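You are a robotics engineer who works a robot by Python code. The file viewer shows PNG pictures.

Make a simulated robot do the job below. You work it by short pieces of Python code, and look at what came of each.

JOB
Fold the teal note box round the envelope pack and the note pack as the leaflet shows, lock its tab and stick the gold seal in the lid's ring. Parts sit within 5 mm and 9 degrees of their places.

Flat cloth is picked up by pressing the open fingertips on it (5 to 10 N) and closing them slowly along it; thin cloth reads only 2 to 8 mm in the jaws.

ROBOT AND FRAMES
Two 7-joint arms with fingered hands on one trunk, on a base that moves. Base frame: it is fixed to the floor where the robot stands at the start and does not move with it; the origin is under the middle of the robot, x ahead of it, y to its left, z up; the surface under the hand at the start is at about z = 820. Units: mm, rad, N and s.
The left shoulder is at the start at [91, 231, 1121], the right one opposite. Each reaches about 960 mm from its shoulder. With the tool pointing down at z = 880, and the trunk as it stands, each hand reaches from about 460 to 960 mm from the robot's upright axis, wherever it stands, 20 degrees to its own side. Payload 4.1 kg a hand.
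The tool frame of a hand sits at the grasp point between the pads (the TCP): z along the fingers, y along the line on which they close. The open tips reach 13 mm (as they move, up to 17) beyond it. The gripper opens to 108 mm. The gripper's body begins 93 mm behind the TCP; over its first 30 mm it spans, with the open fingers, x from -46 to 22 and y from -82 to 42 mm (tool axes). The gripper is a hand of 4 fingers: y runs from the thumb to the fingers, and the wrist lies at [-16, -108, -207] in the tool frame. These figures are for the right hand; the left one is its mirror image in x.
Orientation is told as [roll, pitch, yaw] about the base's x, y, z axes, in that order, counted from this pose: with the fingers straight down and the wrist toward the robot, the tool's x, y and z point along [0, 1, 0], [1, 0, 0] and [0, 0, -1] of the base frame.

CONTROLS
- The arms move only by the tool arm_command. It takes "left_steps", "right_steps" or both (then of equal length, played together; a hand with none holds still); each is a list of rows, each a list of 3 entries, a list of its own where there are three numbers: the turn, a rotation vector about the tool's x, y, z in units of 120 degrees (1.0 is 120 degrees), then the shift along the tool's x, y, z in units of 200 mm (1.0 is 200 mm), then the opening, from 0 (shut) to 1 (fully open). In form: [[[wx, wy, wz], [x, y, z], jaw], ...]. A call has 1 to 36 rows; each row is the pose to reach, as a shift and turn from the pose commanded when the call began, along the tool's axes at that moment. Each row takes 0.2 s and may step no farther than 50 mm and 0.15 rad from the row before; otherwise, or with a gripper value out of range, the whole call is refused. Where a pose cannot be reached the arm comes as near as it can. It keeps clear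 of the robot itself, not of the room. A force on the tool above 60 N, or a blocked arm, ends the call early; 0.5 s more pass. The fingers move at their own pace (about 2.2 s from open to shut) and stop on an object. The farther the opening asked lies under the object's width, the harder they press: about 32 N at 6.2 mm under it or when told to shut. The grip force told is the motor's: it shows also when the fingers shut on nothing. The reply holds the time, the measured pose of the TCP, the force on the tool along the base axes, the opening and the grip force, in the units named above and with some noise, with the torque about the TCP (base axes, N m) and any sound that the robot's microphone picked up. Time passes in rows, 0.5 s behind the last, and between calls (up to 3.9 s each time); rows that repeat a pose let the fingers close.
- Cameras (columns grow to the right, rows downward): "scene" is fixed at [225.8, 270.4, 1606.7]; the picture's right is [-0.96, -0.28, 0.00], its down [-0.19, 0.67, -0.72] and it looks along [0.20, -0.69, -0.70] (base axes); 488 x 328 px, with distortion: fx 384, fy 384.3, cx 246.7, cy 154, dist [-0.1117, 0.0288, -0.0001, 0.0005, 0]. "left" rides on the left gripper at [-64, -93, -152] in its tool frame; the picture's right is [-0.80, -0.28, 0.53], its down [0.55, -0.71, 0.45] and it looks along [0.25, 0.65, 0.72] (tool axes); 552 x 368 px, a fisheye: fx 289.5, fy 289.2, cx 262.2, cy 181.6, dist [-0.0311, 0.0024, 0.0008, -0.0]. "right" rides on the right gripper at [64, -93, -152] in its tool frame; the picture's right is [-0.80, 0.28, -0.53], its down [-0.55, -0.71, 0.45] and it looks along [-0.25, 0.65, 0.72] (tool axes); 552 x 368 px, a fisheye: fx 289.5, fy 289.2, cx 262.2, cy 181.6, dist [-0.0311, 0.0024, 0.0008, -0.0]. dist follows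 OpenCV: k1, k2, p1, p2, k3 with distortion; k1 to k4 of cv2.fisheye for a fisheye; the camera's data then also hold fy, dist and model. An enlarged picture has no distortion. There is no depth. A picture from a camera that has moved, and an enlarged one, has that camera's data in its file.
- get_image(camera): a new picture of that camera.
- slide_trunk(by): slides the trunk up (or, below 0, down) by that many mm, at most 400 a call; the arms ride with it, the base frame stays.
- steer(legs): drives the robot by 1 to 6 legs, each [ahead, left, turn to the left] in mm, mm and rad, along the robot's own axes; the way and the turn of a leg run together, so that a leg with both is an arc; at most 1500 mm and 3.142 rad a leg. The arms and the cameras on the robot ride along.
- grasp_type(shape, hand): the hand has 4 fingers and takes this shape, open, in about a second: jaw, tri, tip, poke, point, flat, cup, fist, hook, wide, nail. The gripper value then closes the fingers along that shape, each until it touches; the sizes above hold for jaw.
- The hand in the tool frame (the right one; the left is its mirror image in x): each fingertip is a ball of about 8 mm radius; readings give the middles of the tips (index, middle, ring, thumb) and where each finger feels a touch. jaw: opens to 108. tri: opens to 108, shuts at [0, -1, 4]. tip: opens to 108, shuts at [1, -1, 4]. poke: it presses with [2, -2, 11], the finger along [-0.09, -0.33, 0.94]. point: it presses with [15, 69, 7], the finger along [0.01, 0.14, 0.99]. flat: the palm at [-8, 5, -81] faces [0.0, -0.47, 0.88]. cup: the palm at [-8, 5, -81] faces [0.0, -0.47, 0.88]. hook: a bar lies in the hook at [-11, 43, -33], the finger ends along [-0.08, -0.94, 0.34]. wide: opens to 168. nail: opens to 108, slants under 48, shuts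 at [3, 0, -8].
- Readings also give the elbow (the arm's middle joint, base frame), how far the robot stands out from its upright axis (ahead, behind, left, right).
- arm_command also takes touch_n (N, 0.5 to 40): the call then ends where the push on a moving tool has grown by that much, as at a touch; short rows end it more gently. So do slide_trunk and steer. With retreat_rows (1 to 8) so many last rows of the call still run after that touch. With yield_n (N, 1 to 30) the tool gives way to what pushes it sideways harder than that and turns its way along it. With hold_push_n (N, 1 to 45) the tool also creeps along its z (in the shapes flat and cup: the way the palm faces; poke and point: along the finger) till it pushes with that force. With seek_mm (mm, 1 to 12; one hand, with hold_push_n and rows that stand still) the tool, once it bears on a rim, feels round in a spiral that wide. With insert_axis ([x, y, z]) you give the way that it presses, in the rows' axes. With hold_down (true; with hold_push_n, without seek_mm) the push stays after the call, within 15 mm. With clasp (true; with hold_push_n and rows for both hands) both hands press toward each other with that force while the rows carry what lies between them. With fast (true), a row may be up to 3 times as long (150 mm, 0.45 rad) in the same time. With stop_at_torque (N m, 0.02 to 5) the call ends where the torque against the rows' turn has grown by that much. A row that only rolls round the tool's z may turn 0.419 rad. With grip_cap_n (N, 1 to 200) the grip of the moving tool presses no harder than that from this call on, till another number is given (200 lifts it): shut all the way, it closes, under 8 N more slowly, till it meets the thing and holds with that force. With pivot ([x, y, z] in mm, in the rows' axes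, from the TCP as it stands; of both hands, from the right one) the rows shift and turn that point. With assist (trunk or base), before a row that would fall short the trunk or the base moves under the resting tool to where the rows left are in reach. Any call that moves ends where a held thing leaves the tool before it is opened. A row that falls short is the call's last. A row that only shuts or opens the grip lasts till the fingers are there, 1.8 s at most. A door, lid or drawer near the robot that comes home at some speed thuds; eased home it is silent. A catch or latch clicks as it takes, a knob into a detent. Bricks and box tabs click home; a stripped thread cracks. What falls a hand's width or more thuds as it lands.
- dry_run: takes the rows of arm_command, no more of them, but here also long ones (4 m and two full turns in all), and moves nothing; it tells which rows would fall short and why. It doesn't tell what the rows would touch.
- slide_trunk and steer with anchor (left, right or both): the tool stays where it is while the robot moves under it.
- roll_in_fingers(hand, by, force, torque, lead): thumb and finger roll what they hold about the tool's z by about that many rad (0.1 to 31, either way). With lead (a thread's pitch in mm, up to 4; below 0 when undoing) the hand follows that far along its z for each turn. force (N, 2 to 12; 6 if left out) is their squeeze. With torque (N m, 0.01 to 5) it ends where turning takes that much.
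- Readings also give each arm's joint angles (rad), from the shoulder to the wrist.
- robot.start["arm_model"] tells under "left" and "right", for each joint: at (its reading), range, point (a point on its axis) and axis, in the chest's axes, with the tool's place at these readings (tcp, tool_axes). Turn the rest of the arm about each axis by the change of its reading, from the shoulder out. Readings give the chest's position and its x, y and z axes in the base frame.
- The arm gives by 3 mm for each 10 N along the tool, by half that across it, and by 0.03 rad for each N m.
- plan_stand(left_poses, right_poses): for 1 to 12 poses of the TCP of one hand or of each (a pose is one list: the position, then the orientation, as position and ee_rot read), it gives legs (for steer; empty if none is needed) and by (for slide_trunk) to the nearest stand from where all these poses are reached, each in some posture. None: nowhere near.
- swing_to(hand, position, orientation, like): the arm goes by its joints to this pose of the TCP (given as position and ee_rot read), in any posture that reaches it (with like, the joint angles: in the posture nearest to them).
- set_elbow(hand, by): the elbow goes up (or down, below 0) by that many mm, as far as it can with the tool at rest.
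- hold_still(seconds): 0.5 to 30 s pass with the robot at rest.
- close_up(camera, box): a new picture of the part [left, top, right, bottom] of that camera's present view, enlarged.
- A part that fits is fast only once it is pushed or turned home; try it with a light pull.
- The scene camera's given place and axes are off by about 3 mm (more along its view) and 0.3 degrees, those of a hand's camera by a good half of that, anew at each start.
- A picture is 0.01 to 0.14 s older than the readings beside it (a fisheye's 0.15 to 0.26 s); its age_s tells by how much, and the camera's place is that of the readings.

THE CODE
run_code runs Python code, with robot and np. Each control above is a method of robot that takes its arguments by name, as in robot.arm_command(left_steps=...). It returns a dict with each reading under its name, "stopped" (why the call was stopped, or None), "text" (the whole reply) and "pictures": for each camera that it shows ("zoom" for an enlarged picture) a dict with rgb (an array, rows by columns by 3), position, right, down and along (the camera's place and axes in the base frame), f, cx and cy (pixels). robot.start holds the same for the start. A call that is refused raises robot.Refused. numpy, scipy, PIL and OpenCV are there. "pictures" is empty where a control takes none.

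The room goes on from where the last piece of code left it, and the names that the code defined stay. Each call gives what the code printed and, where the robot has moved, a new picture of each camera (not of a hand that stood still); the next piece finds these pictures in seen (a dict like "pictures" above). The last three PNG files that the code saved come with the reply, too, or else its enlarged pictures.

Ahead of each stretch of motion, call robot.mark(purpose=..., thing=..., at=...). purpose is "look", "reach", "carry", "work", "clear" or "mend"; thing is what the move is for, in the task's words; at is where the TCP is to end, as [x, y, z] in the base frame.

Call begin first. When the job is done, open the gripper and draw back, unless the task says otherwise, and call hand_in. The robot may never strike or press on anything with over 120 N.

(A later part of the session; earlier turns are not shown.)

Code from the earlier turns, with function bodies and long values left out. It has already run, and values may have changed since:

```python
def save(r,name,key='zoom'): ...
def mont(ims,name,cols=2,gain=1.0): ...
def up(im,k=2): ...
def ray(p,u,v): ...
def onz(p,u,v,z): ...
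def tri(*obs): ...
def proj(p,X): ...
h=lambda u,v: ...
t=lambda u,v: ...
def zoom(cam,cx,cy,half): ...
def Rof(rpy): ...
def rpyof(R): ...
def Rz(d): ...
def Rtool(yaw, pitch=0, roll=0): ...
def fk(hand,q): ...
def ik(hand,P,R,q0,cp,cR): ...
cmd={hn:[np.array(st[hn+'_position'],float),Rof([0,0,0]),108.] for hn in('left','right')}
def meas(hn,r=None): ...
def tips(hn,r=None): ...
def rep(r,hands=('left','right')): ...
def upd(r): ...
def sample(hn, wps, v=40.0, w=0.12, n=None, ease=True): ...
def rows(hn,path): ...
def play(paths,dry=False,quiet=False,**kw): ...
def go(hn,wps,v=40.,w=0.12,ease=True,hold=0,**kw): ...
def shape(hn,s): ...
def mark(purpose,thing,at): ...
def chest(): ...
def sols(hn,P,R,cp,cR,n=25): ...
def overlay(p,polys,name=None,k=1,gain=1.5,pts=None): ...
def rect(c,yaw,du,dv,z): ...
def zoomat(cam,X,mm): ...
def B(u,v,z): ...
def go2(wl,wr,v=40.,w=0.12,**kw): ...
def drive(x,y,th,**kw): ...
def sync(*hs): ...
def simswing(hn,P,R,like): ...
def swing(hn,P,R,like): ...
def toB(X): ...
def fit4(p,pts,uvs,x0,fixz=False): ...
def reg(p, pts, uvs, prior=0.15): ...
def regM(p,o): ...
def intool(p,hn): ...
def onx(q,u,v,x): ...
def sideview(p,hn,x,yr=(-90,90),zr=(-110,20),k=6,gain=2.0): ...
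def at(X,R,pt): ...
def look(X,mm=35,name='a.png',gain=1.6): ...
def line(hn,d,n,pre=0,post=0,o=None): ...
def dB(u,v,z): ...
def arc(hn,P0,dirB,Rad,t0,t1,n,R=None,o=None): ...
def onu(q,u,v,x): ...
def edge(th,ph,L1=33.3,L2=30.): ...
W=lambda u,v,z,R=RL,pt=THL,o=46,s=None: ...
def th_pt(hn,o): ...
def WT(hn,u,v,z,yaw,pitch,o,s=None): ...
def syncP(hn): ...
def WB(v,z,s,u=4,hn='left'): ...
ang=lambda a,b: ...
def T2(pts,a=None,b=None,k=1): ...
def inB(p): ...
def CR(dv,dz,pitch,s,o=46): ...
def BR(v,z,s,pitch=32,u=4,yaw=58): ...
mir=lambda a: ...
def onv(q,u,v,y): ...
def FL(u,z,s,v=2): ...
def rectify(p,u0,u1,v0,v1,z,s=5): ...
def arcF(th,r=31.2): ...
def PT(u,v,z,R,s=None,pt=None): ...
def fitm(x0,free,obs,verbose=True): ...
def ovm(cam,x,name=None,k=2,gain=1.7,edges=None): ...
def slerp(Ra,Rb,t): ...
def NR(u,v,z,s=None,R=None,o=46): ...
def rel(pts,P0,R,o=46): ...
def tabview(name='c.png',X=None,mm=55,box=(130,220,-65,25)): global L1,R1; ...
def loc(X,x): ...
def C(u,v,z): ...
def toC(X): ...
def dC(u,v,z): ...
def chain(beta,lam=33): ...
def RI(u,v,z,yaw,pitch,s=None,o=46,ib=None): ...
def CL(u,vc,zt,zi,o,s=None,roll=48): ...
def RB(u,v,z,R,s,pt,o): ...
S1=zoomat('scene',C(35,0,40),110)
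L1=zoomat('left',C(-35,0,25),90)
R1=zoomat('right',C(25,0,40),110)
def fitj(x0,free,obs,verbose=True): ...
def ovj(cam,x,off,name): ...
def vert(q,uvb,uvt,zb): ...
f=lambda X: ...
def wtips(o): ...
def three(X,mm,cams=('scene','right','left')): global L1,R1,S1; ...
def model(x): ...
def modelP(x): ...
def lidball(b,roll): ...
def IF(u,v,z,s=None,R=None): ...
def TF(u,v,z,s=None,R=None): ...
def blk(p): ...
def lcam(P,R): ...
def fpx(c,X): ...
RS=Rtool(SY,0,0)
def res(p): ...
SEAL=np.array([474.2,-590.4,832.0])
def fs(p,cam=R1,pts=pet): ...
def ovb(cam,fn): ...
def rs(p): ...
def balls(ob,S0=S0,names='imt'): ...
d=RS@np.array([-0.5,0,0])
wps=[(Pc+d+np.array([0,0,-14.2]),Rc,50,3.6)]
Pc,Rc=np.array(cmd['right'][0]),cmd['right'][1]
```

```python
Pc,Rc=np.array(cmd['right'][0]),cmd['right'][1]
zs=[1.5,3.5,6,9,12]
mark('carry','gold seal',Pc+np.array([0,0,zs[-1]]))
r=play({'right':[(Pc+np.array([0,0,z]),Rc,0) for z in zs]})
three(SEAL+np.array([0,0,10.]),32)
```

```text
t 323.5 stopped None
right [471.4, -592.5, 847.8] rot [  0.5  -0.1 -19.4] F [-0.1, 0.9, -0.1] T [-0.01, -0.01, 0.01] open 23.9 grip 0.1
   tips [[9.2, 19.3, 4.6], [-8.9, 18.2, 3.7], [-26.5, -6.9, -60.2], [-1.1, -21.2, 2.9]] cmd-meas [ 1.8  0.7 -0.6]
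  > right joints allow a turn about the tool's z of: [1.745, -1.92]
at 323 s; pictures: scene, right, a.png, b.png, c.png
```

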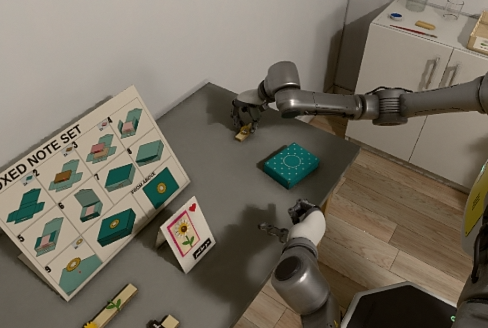

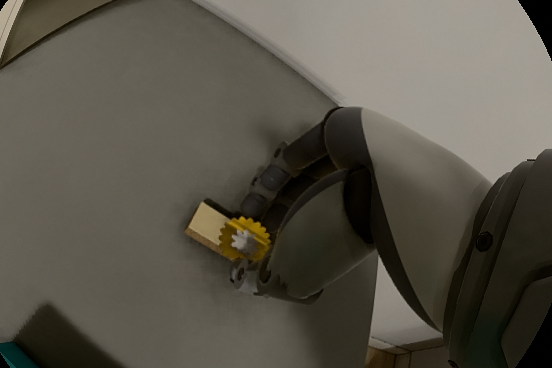

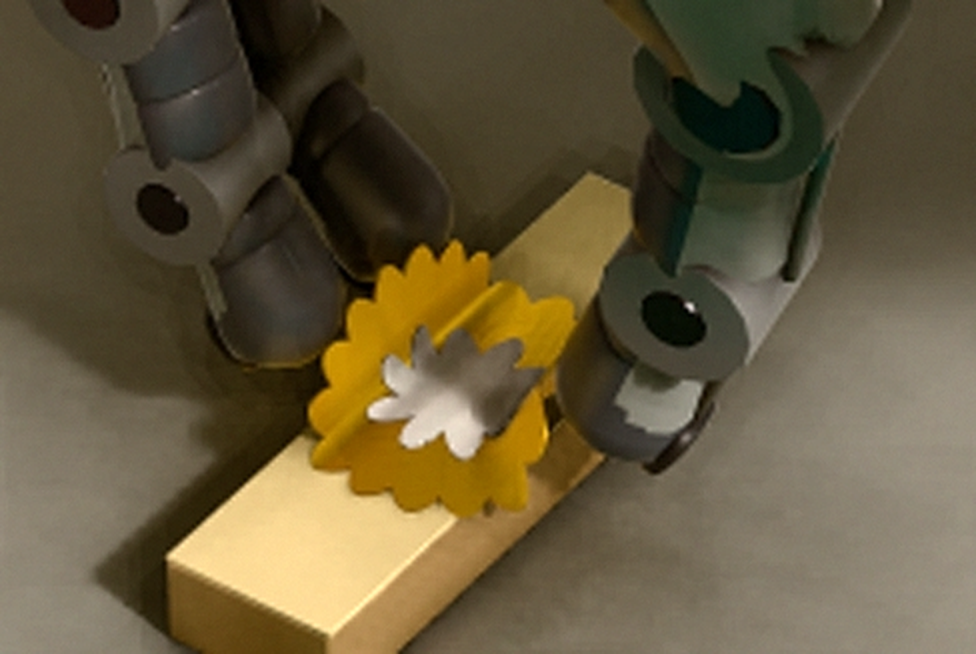

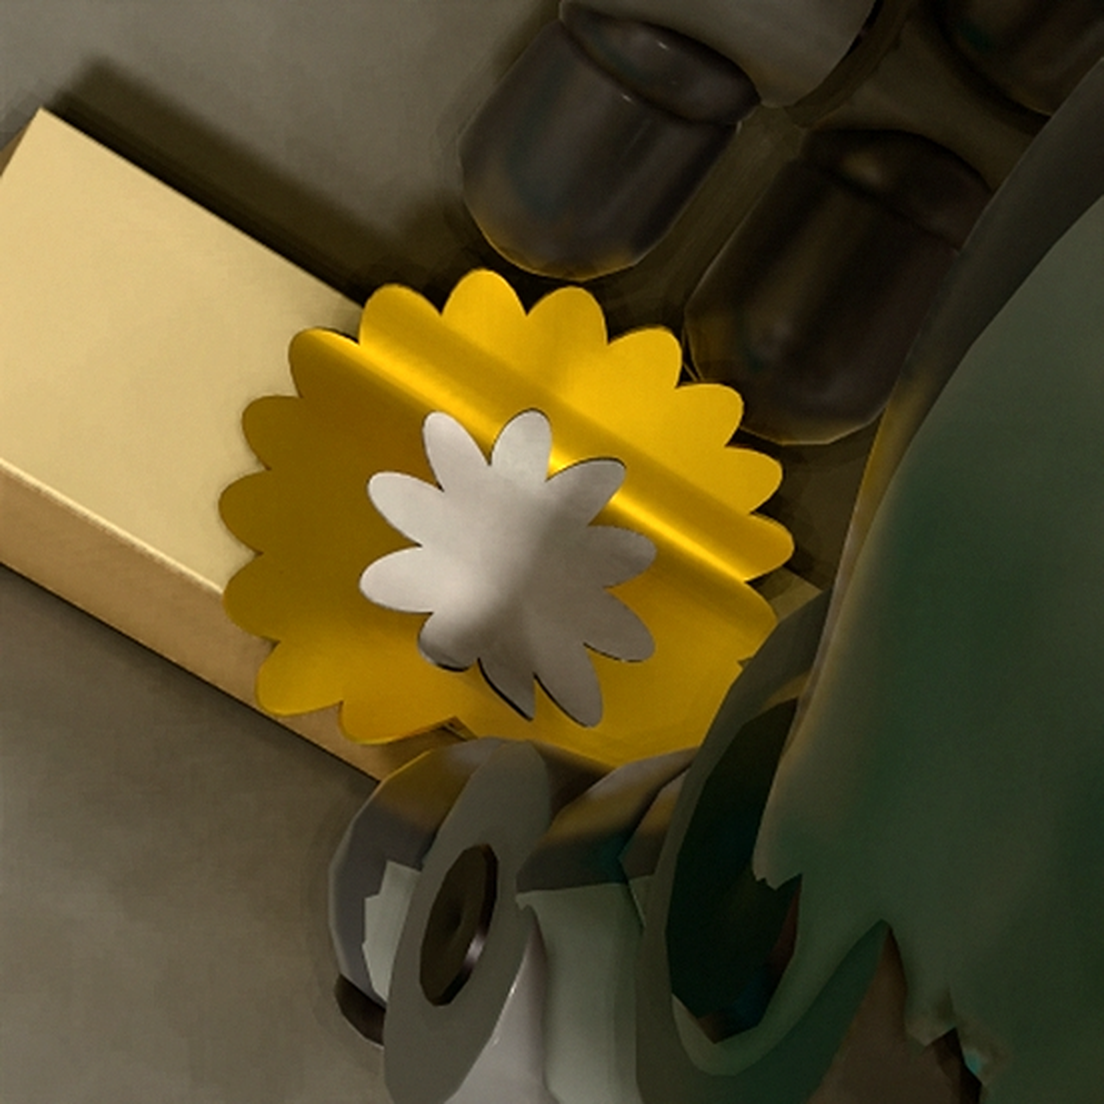

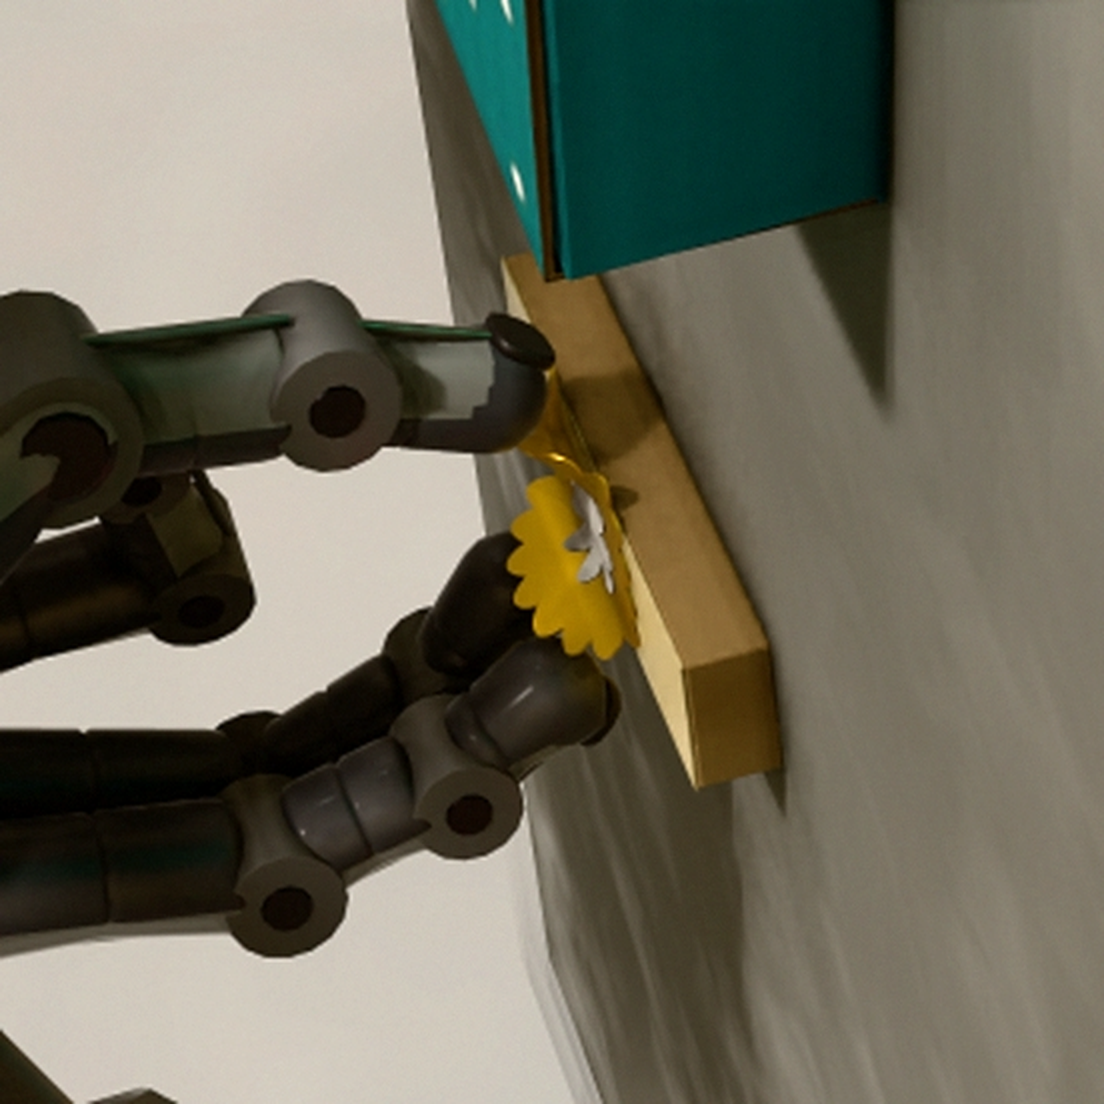

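```python
g=robot.get_image(camera='right')
print(g['text'][:1500])
three(SEAL+np.array([0,0,8.]),32)
```

```text
taken
at 323 s; pictures: a.png, b.png, c.png
```

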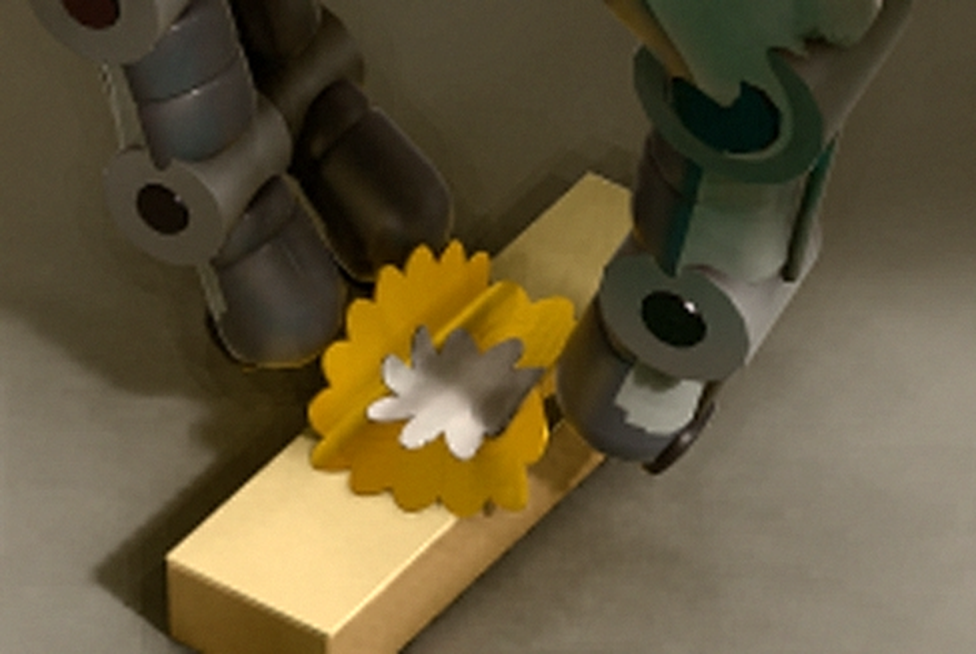

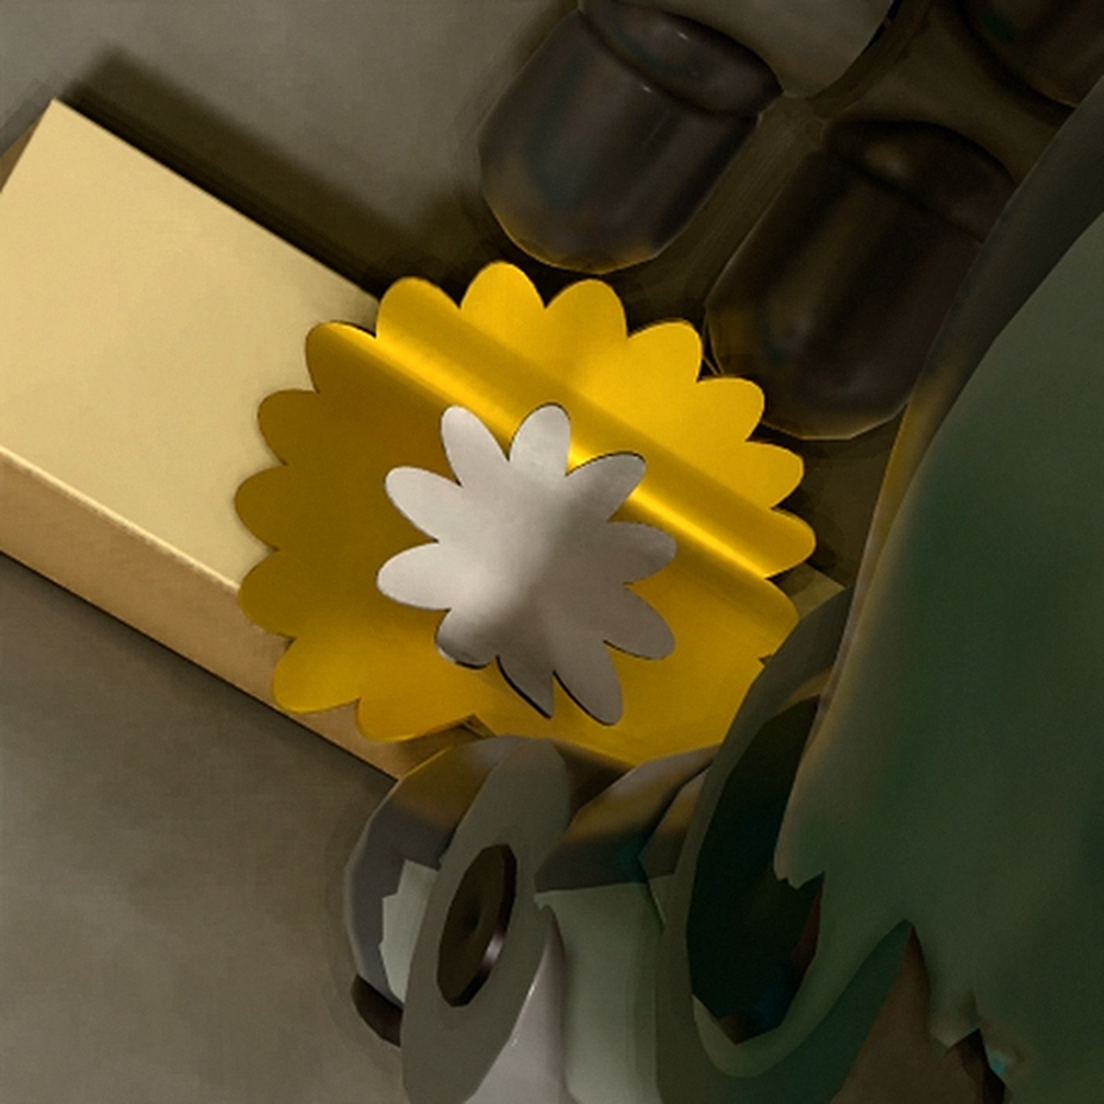

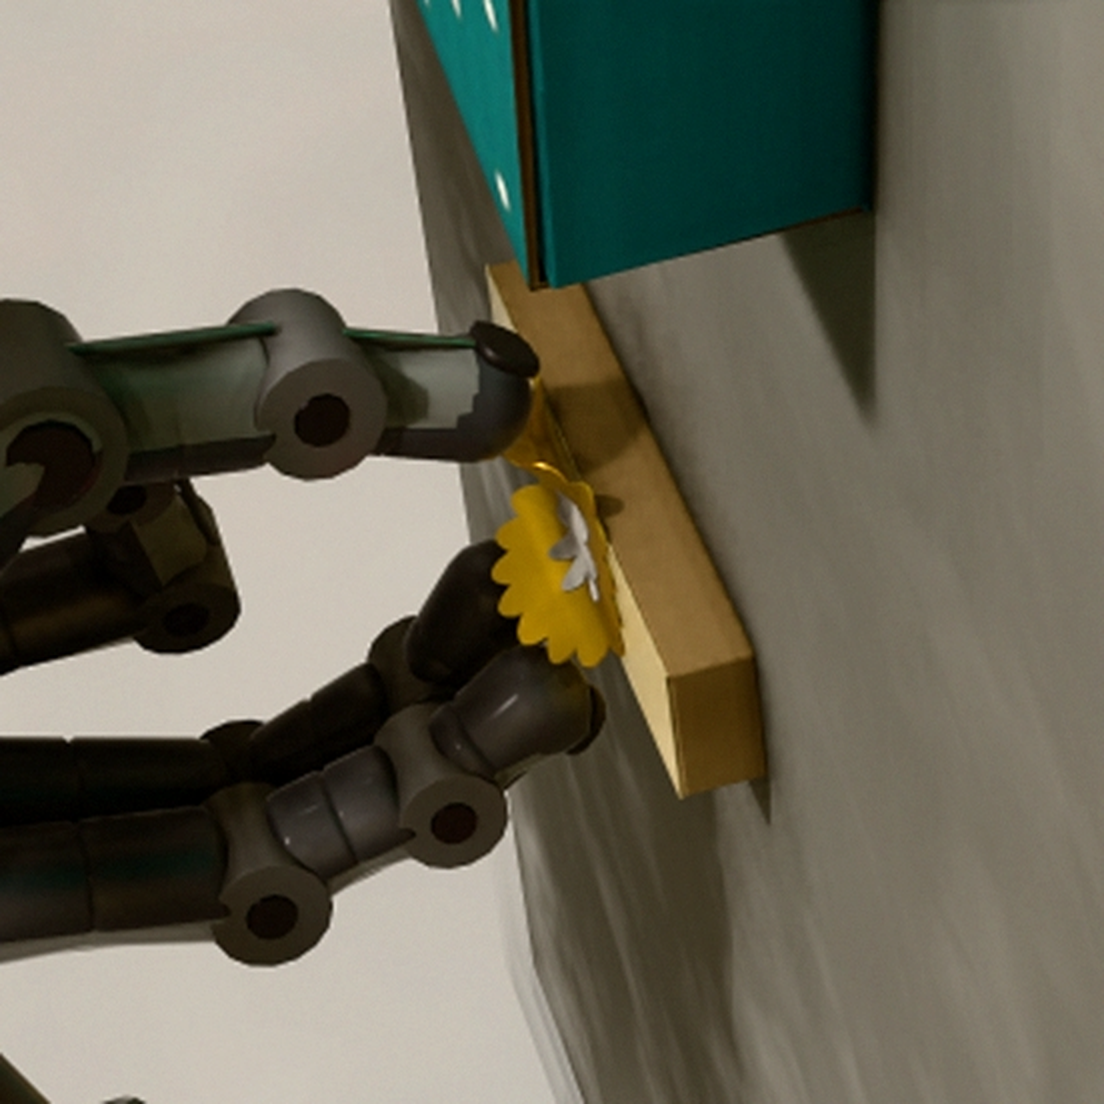

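```python
Pc,Rc=np.array(cmd['right'][0]),cmd['right'][1]
zs=[0,1.5,4,7]
mark('carry','gold seal',Pc+np.array([0,0,zs[-1]]))
r=play({'right':[(Pc+np.array([0,0,z]),Rc,28) for z in zs]})
three(SEAL+np.array([0,0,12.]),32)
```

```text
t 324.8 stopped None
right [470.9, -592.7, 856.0] rot [  0.3  -0.2 -19.5] F [-0.4, 0.6, -0.7] T [-0.01, -0.02, 0.02] open 27.0 grip 0.0
   tips [[8.9, 22.4, 3.9], [-8.8, 21.5, 3.7], [-26.5, -6.9, -60.2], [-1.2, -21.8, 2.6]] cmd-meas [ 2.3  0.9 -1.8]
  > right joints allow a turn about the tool's z of: [1.745, -1.92]
at 325 s; pictures: scene, right, a.png, b.png, c.png
```

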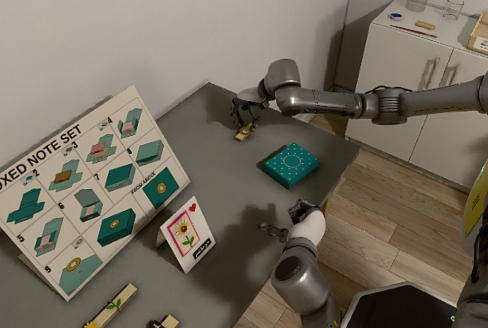

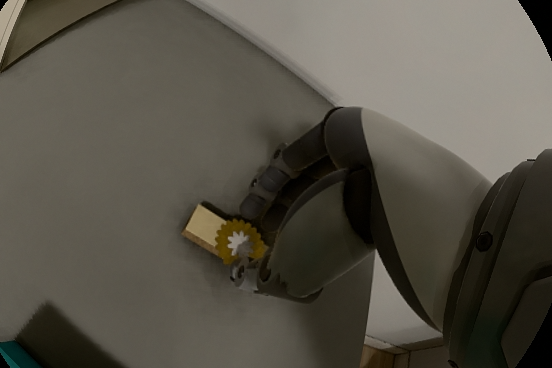

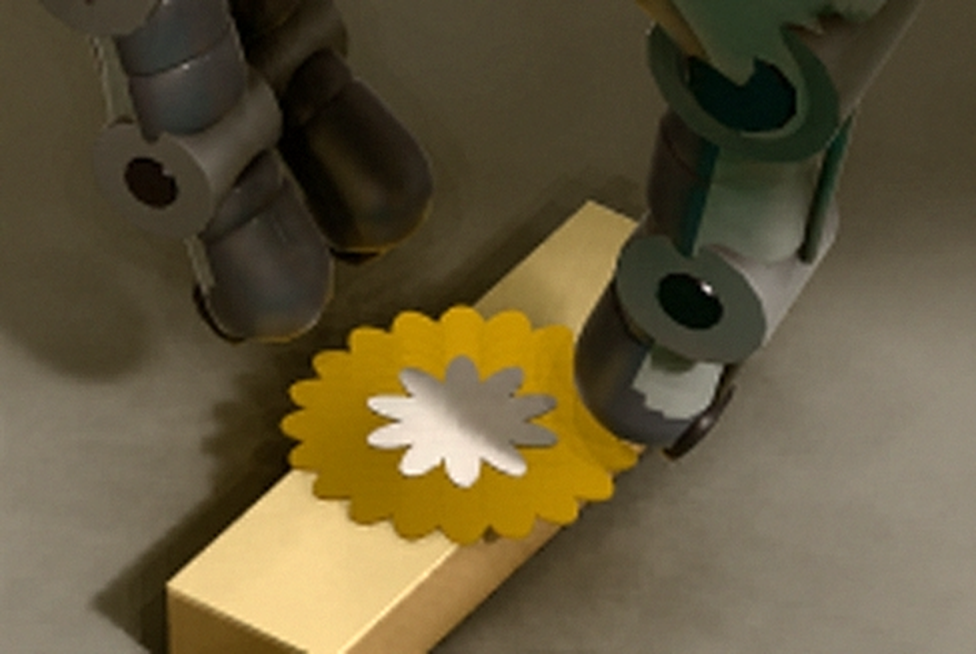

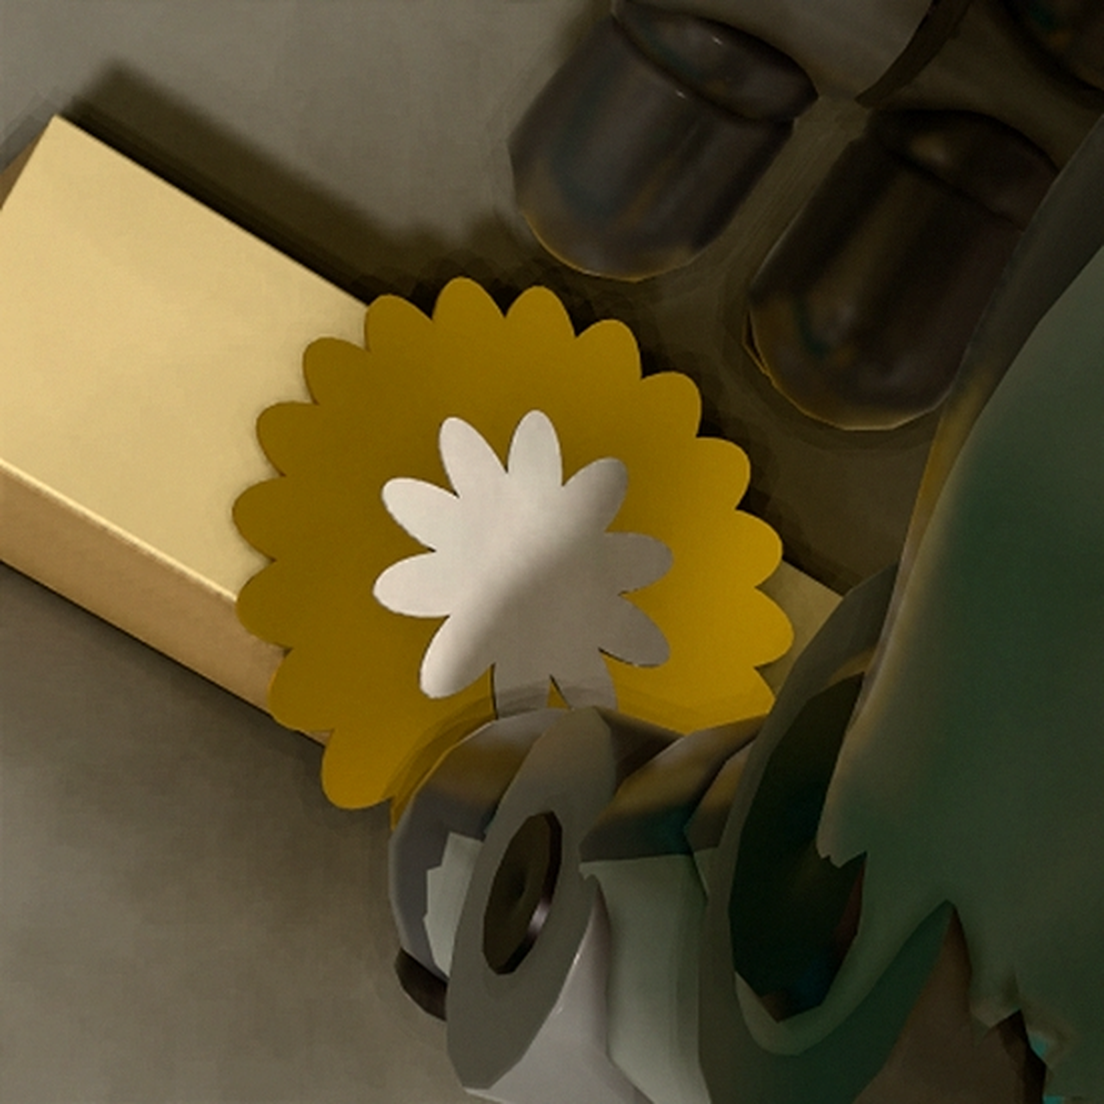

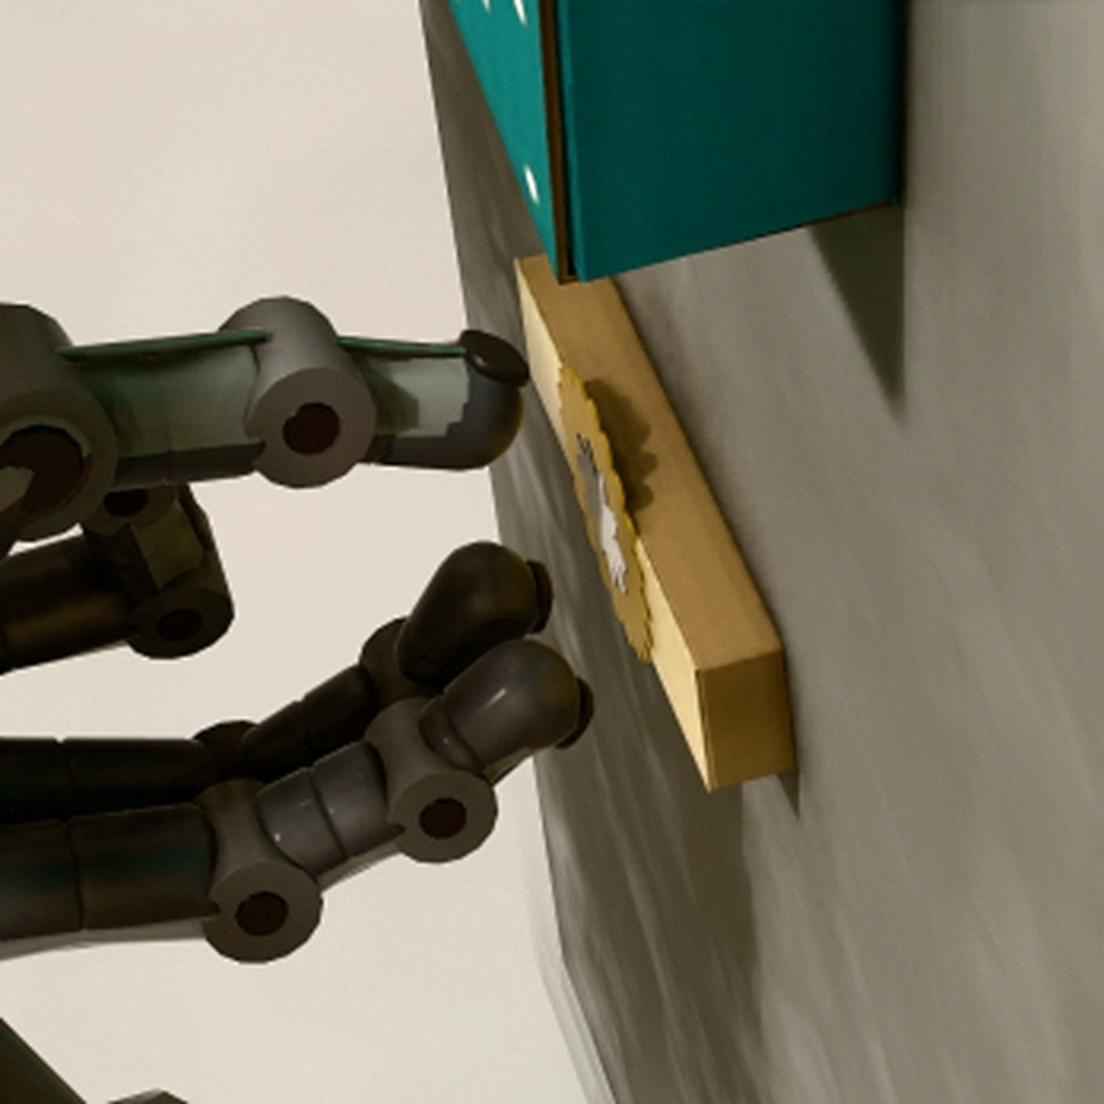

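```python
Pc,Rc=np.array(cmd['right'][0]),cmd['right'][1]
dy=RS@np.array([0,1.0,0])
rows=[(Pc+np.array([0,0,-z])+dy*min(1,z/10),Rc,50) for z in (1,3,6,10,14,17.5,20.0)]
mark('mend','gold seal',rows[-1][0])
r=play({'right':rows},touch_n=3)
three(SEAL+np.array([0,0,2.]),32)
K0=(S1,R1,L1)
```

```text
Traceback (most recent call last):
  File "code214", line 5, in <module>
    r=play({'right':rows},touch_n=3)
  File "code11", line 50, in play
    r=upd(robot.arm_command(**{hn+'_steps':rows(hn,p[i:i+36]) for hn,p in paths.items()},**kw))
                                           ~~~~^^^^^^^^^^^^^^
TypeError: 'list' object is not callable
at 325 s; pictures: none, as the robot has not moved
```

```python
path_=rows
import dis,gc,types
cands=[o for o in gc.get_objects() if isinstance(o,types.FunctionType) and o.__name__=='rows']
print(cands)
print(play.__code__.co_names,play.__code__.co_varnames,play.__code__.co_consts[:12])
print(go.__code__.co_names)
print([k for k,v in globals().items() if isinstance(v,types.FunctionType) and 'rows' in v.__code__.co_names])
from scipy.spatial.transform import Rotation as Rot_
def rows(hn,path):
    P0,R0=np.array(cmd[hn][0],float),np.array(cmd[hn][1],float)
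    out=[]
    for q in path:
        P_,R_,o=q[:3]
        w=Rot_.from_matrix(R0.T@R_).as_rotvec()/np.radians(120)
        d=R0.T@(np.array(P_,float)-P0)/200
        out.append([[float(x) for x in w],[float(x) for x in d],float(np.clip(o/108,0,1))])
    return out
rr=rows('right',path_); print(np.round([np.r_[a,b,c] for a,b,c in rr],4).tolist())
print(robot.dry_run(right_steps=rr)['text'])
dis.dis(play)
```

```text
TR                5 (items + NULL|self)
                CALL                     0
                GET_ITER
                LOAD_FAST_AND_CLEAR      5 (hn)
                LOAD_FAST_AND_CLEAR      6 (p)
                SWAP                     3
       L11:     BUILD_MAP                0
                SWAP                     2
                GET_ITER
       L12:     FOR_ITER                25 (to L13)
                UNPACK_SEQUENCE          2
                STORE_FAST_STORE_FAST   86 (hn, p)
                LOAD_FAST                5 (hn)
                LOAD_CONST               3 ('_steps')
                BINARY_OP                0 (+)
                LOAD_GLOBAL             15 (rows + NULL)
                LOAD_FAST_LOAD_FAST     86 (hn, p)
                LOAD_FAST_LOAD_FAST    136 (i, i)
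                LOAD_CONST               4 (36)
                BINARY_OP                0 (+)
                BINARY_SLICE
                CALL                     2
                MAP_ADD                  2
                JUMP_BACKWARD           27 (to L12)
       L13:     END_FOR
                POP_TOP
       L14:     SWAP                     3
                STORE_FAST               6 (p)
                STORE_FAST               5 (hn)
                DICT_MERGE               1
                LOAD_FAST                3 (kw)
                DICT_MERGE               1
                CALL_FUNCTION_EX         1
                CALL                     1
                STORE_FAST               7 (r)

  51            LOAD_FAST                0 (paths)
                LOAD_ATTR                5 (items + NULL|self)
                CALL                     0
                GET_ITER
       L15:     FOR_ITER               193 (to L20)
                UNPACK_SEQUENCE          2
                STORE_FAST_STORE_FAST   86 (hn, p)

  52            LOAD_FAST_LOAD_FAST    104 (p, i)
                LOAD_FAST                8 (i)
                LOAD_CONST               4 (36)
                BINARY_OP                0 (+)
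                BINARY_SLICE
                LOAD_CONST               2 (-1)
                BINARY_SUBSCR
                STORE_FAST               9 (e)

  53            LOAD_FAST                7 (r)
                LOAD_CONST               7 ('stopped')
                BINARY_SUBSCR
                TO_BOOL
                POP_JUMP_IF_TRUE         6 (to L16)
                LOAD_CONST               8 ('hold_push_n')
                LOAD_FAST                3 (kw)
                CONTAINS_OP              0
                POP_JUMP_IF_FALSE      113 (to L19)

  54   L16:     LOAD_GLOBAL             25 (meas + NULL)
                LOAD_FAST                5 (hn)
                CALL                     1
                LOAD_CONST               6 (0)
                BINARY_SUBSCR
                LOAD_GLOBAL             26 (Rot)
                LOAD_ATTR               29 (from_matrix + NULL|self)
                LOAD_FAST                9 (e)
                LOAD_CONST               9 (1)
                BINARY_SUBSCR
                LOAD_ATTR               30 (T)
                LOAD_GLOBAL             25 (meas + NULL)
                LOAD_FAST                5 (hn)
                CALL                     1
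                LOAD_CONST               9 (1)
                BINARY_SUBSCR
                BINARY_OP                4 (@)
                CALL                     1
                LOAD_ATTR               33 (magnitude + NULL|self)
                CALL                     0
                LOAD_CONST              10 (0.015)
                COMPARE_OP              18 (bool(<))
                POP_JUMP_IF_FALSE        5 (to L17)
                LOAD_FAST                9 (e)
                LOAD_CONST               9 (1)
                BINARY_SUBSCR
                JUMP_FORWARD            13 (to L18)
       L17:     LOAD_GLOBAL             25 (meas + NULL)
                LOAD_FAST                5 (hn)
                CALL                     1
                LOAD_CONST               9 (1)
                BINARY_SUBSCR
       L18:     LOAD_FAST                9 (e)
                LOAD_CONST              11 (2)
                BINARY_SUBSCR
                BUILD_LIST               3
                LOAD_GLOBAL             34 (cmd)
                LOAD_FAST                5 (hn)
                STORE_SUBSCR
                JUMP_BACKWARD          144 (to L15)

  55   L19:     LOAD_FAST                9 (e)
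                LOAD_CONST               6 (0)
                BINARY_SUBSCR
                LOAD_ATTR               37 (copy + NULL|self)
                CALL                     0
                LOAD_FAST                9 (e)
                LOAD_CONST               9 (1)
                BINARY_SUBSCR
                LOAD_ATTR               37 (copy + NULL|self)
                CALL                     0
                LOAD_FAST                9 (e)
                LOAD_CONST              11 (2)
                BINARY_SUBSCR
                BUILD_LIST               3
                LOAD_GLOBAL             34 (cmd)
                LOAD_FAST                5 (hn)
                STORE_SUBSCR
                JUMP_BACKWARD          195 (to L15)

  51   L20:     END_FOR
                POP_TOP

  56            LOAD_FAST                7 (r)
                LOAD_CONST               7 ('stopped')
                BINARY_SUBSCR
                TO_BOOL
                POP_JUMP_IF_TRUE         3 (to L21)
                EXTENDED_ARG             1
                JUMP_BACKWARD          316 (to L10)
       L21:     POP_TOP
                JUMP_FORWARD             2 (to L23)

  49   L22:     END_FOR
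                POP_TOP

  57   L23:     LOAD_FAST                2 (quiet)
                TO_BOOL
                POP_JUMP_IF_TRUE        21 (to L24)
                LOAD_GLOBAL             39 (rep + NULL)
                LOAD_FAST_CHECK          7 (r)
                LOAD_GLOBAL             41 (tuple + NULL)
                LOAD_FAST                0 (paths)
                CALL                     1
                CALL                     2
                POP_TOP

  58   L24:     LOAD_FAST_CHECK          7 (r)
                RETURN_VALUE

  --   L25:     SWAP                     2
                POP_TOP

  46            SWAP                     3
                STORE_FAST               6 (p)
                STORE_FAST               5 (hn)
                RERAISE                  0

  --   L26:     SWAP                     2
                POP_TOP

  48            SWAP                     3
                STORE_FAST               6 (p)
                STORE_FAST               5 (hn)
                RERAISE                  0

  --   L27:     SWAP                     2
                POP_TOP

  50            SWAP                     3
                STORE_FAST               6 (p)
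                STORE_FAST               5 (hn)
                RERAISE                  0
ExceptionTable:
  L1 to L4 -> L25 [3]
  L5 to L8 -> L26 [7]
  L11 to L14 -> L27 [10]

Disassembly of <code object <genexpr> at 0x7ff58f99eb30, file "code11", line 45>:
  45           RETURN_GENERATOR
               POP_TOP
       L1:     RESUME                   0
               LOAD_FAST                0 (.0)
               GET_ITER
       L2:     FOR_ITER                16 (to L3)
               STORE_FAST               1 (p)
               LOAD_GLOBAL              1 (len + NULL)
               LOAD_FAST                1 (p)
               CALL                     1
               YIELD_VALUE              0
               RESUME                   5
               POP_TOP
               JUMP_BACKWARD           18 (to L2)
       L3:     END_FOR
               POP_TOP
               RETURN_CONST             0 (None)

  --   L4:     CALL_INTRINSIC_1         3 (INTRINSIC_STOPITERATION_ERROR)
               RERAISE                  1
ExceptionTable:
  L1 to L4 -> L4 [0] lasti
at 325 s; pictures: scene
```

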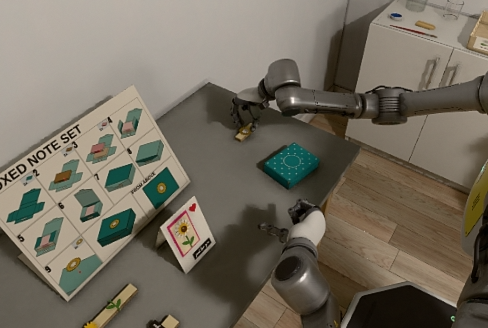

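```python
print(cands)
rr=rows('right',path_); print(np.round([np.r_[a,b,c] for a,b,c in rr],4).tolist())
print(robot.dry_run(right_steps=rr)['text'])
print(np.round(tips('right'),1))
```

```text
[]
[[0.0, 0.0, 0.0, -0.0, 0.0005, 0.005, 0.463], [0.0, 0.0, 0.0, 0.0, 0.0015, 0.015, 0.463], [0.0, 0.0, 0.0, 0.0, 0.003, 0.03, 0.463], [0.0, 0.0, 0.0, -0.0, 0.005, 0.05, 0.463], [0.0, 0.0, 0.0, -0.0, 0.005, 0.07, 0.463], [0.0, 0.0, 0.0, -0.0, 0.005, 0.0875, 0.463], [0.0, 0.0, 0.0, -0.0, 0.005, 0.1, 0.463]]
every row is in reach
right fingertips at the last pose, as now bent (base frame): [[496.0, -592.0, 831.0], [490.0, -609.0, 830.0], [457.0, -617.0, 894.0], [452.0, -587.0, 831.0]]
[[ 495.  -591.8  852.2]
 [ 488.2 -608.2  852.3]
 [ 455.2 -615.6  916. ]
 [ 450.  -586.5  853.3]]
at 325 s; pictures: scene
```

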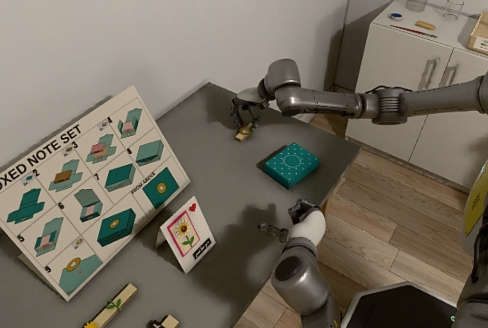

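```python
mark('mend','gold seal',path_[-1][0])
r=play({'right':path_},touch_n=3)
three(SEAL+np.array([0,0,2.]),32)
K0=(S1,R1,L1)
```

```text
t 326.7 stopped None
right [473.5, -594.2, 835.2] rot [  0.4  -0.2 -19.5] F [0.7, 0.3, -0.8] T [-0.02, -0.01, -0.01] open 48.2 grip 0.1
   tips [[8.8, 33.1, 5.5], [-9.7, 33.5, 4.6], [-26.5, -6.9, -60.2], [-3.3, -33.0, 3.6]] cmd-meas [ 0.7  2.1 -1. ]
  > right joints allow a turn about the tool's z of: [1.571, -1.92]
at 327 s; pictures: scene, right, a.png, b.png, c.png
```

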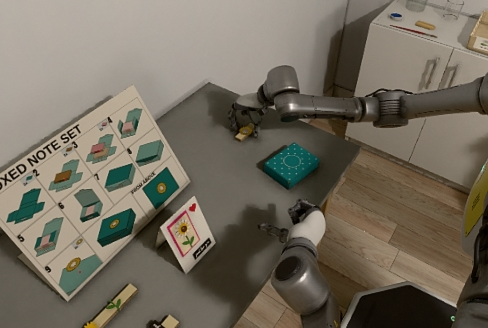

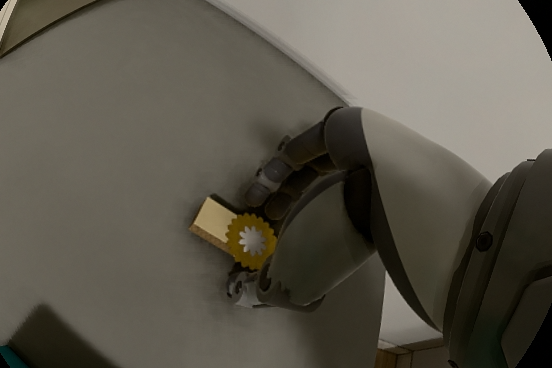

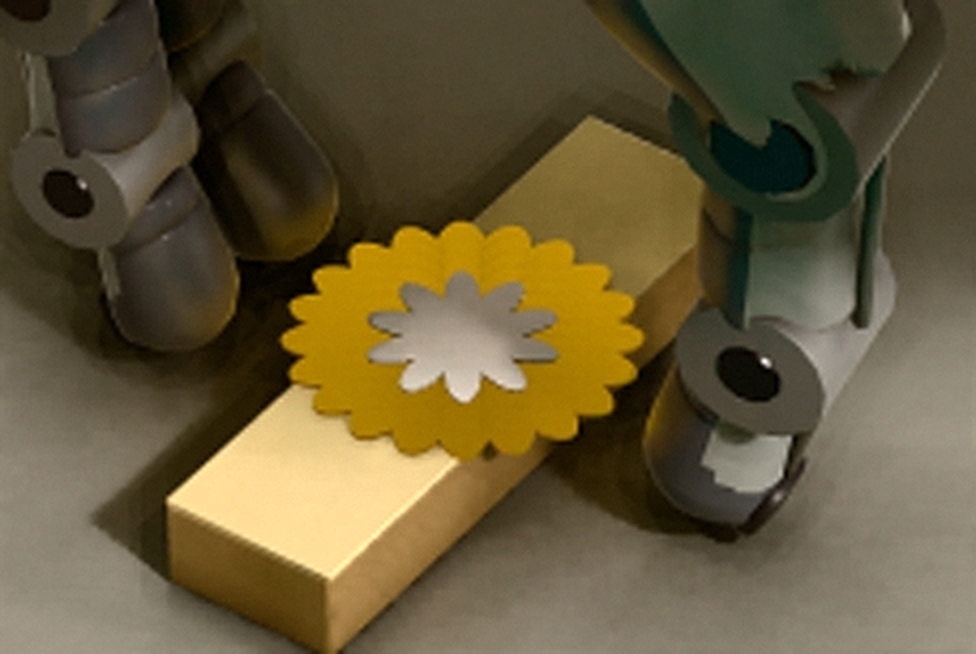

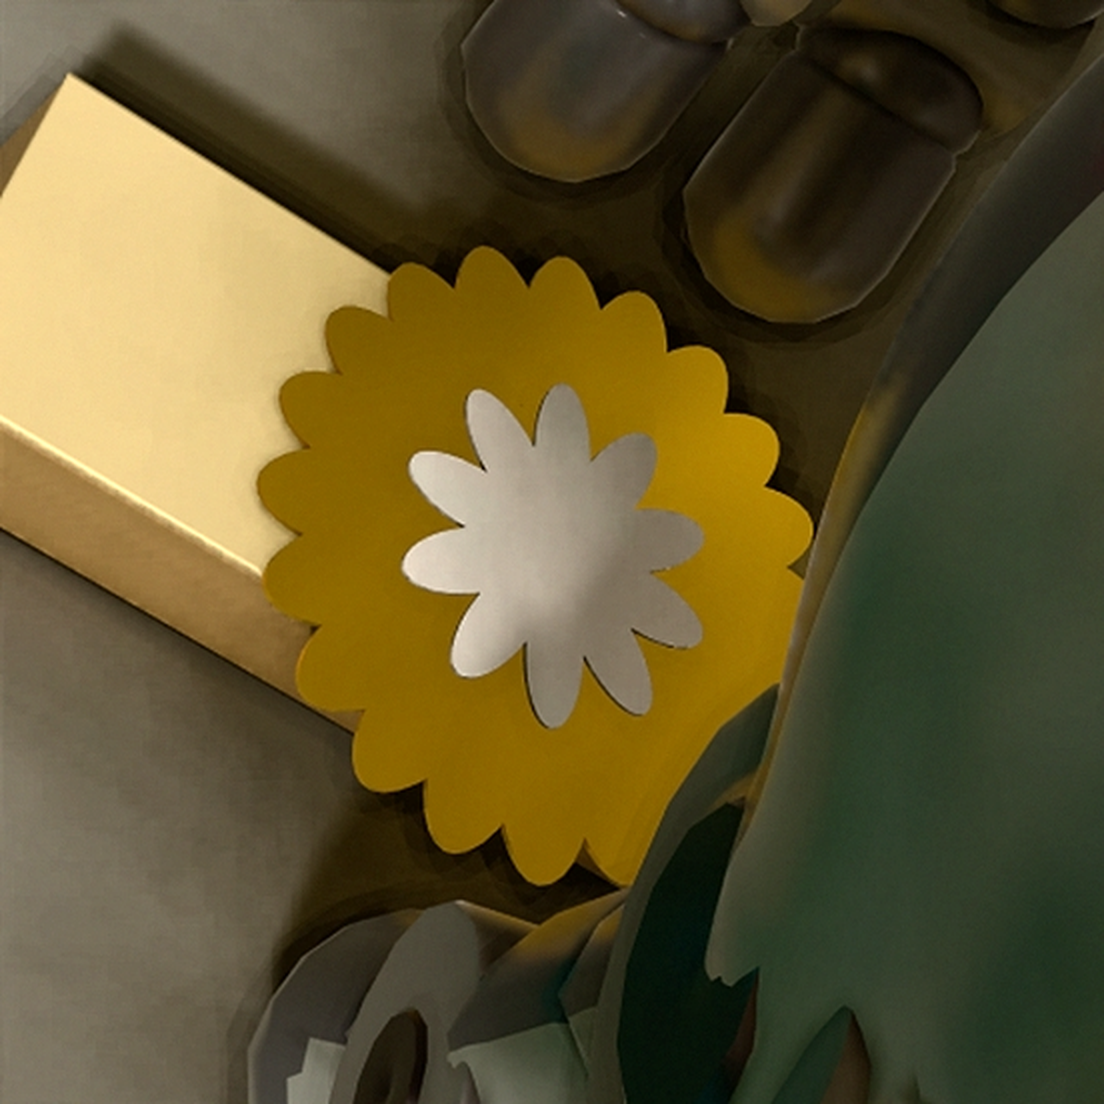

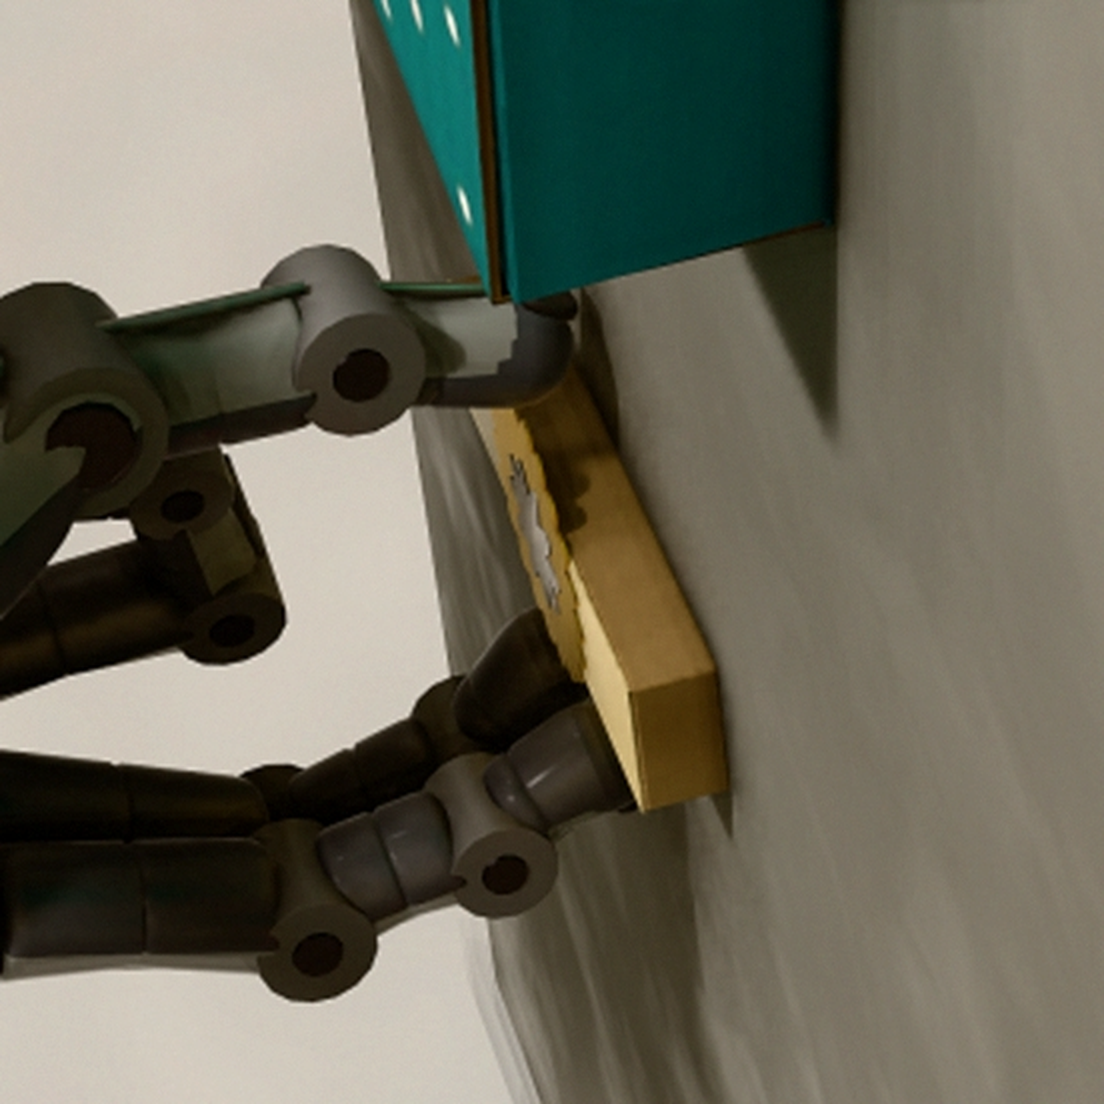

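```python
Pc,Rc=np.array(cmd['right'][0]),cmd['right'][1]
mark('mend','gold seal',Pc)
r=play({'right':[(Pc,Rc,0)]},grip_cap_n=10)
three(SEAL+np.array([0,0,2.]),32)
K1=(S1,R1,L1)
```

```text
t 328.2 stopped None
right [472.0, -593.4, 835.4] rot [  0.4  -0.1 -19.5] F [-4.9, 0.7, 0.4] T [0.0, -0.03, 0.02] open 32.0 grip 9.1
   tips [[9.5, 19.1, 2.1], [-8.9, 21.2, 2.8], [-27.8, -6.9, -64.7], [-2.1, -25.6, 3.3]] cmd-meas [ 2.2  1.3 -1.2]
  > left_mean force: [0.16, -0.22, 0.08]
  > right_mean force: [-1.09, -0.09, -0.11]
  > right_touch: [-, -, -, [0.1, -19.2, 2.8]]
  > right joints allow a turn about the tool's z of: [1.571, -1.92]
at 328 s; pictures: scene, right, a.png, b.png, c.png
```

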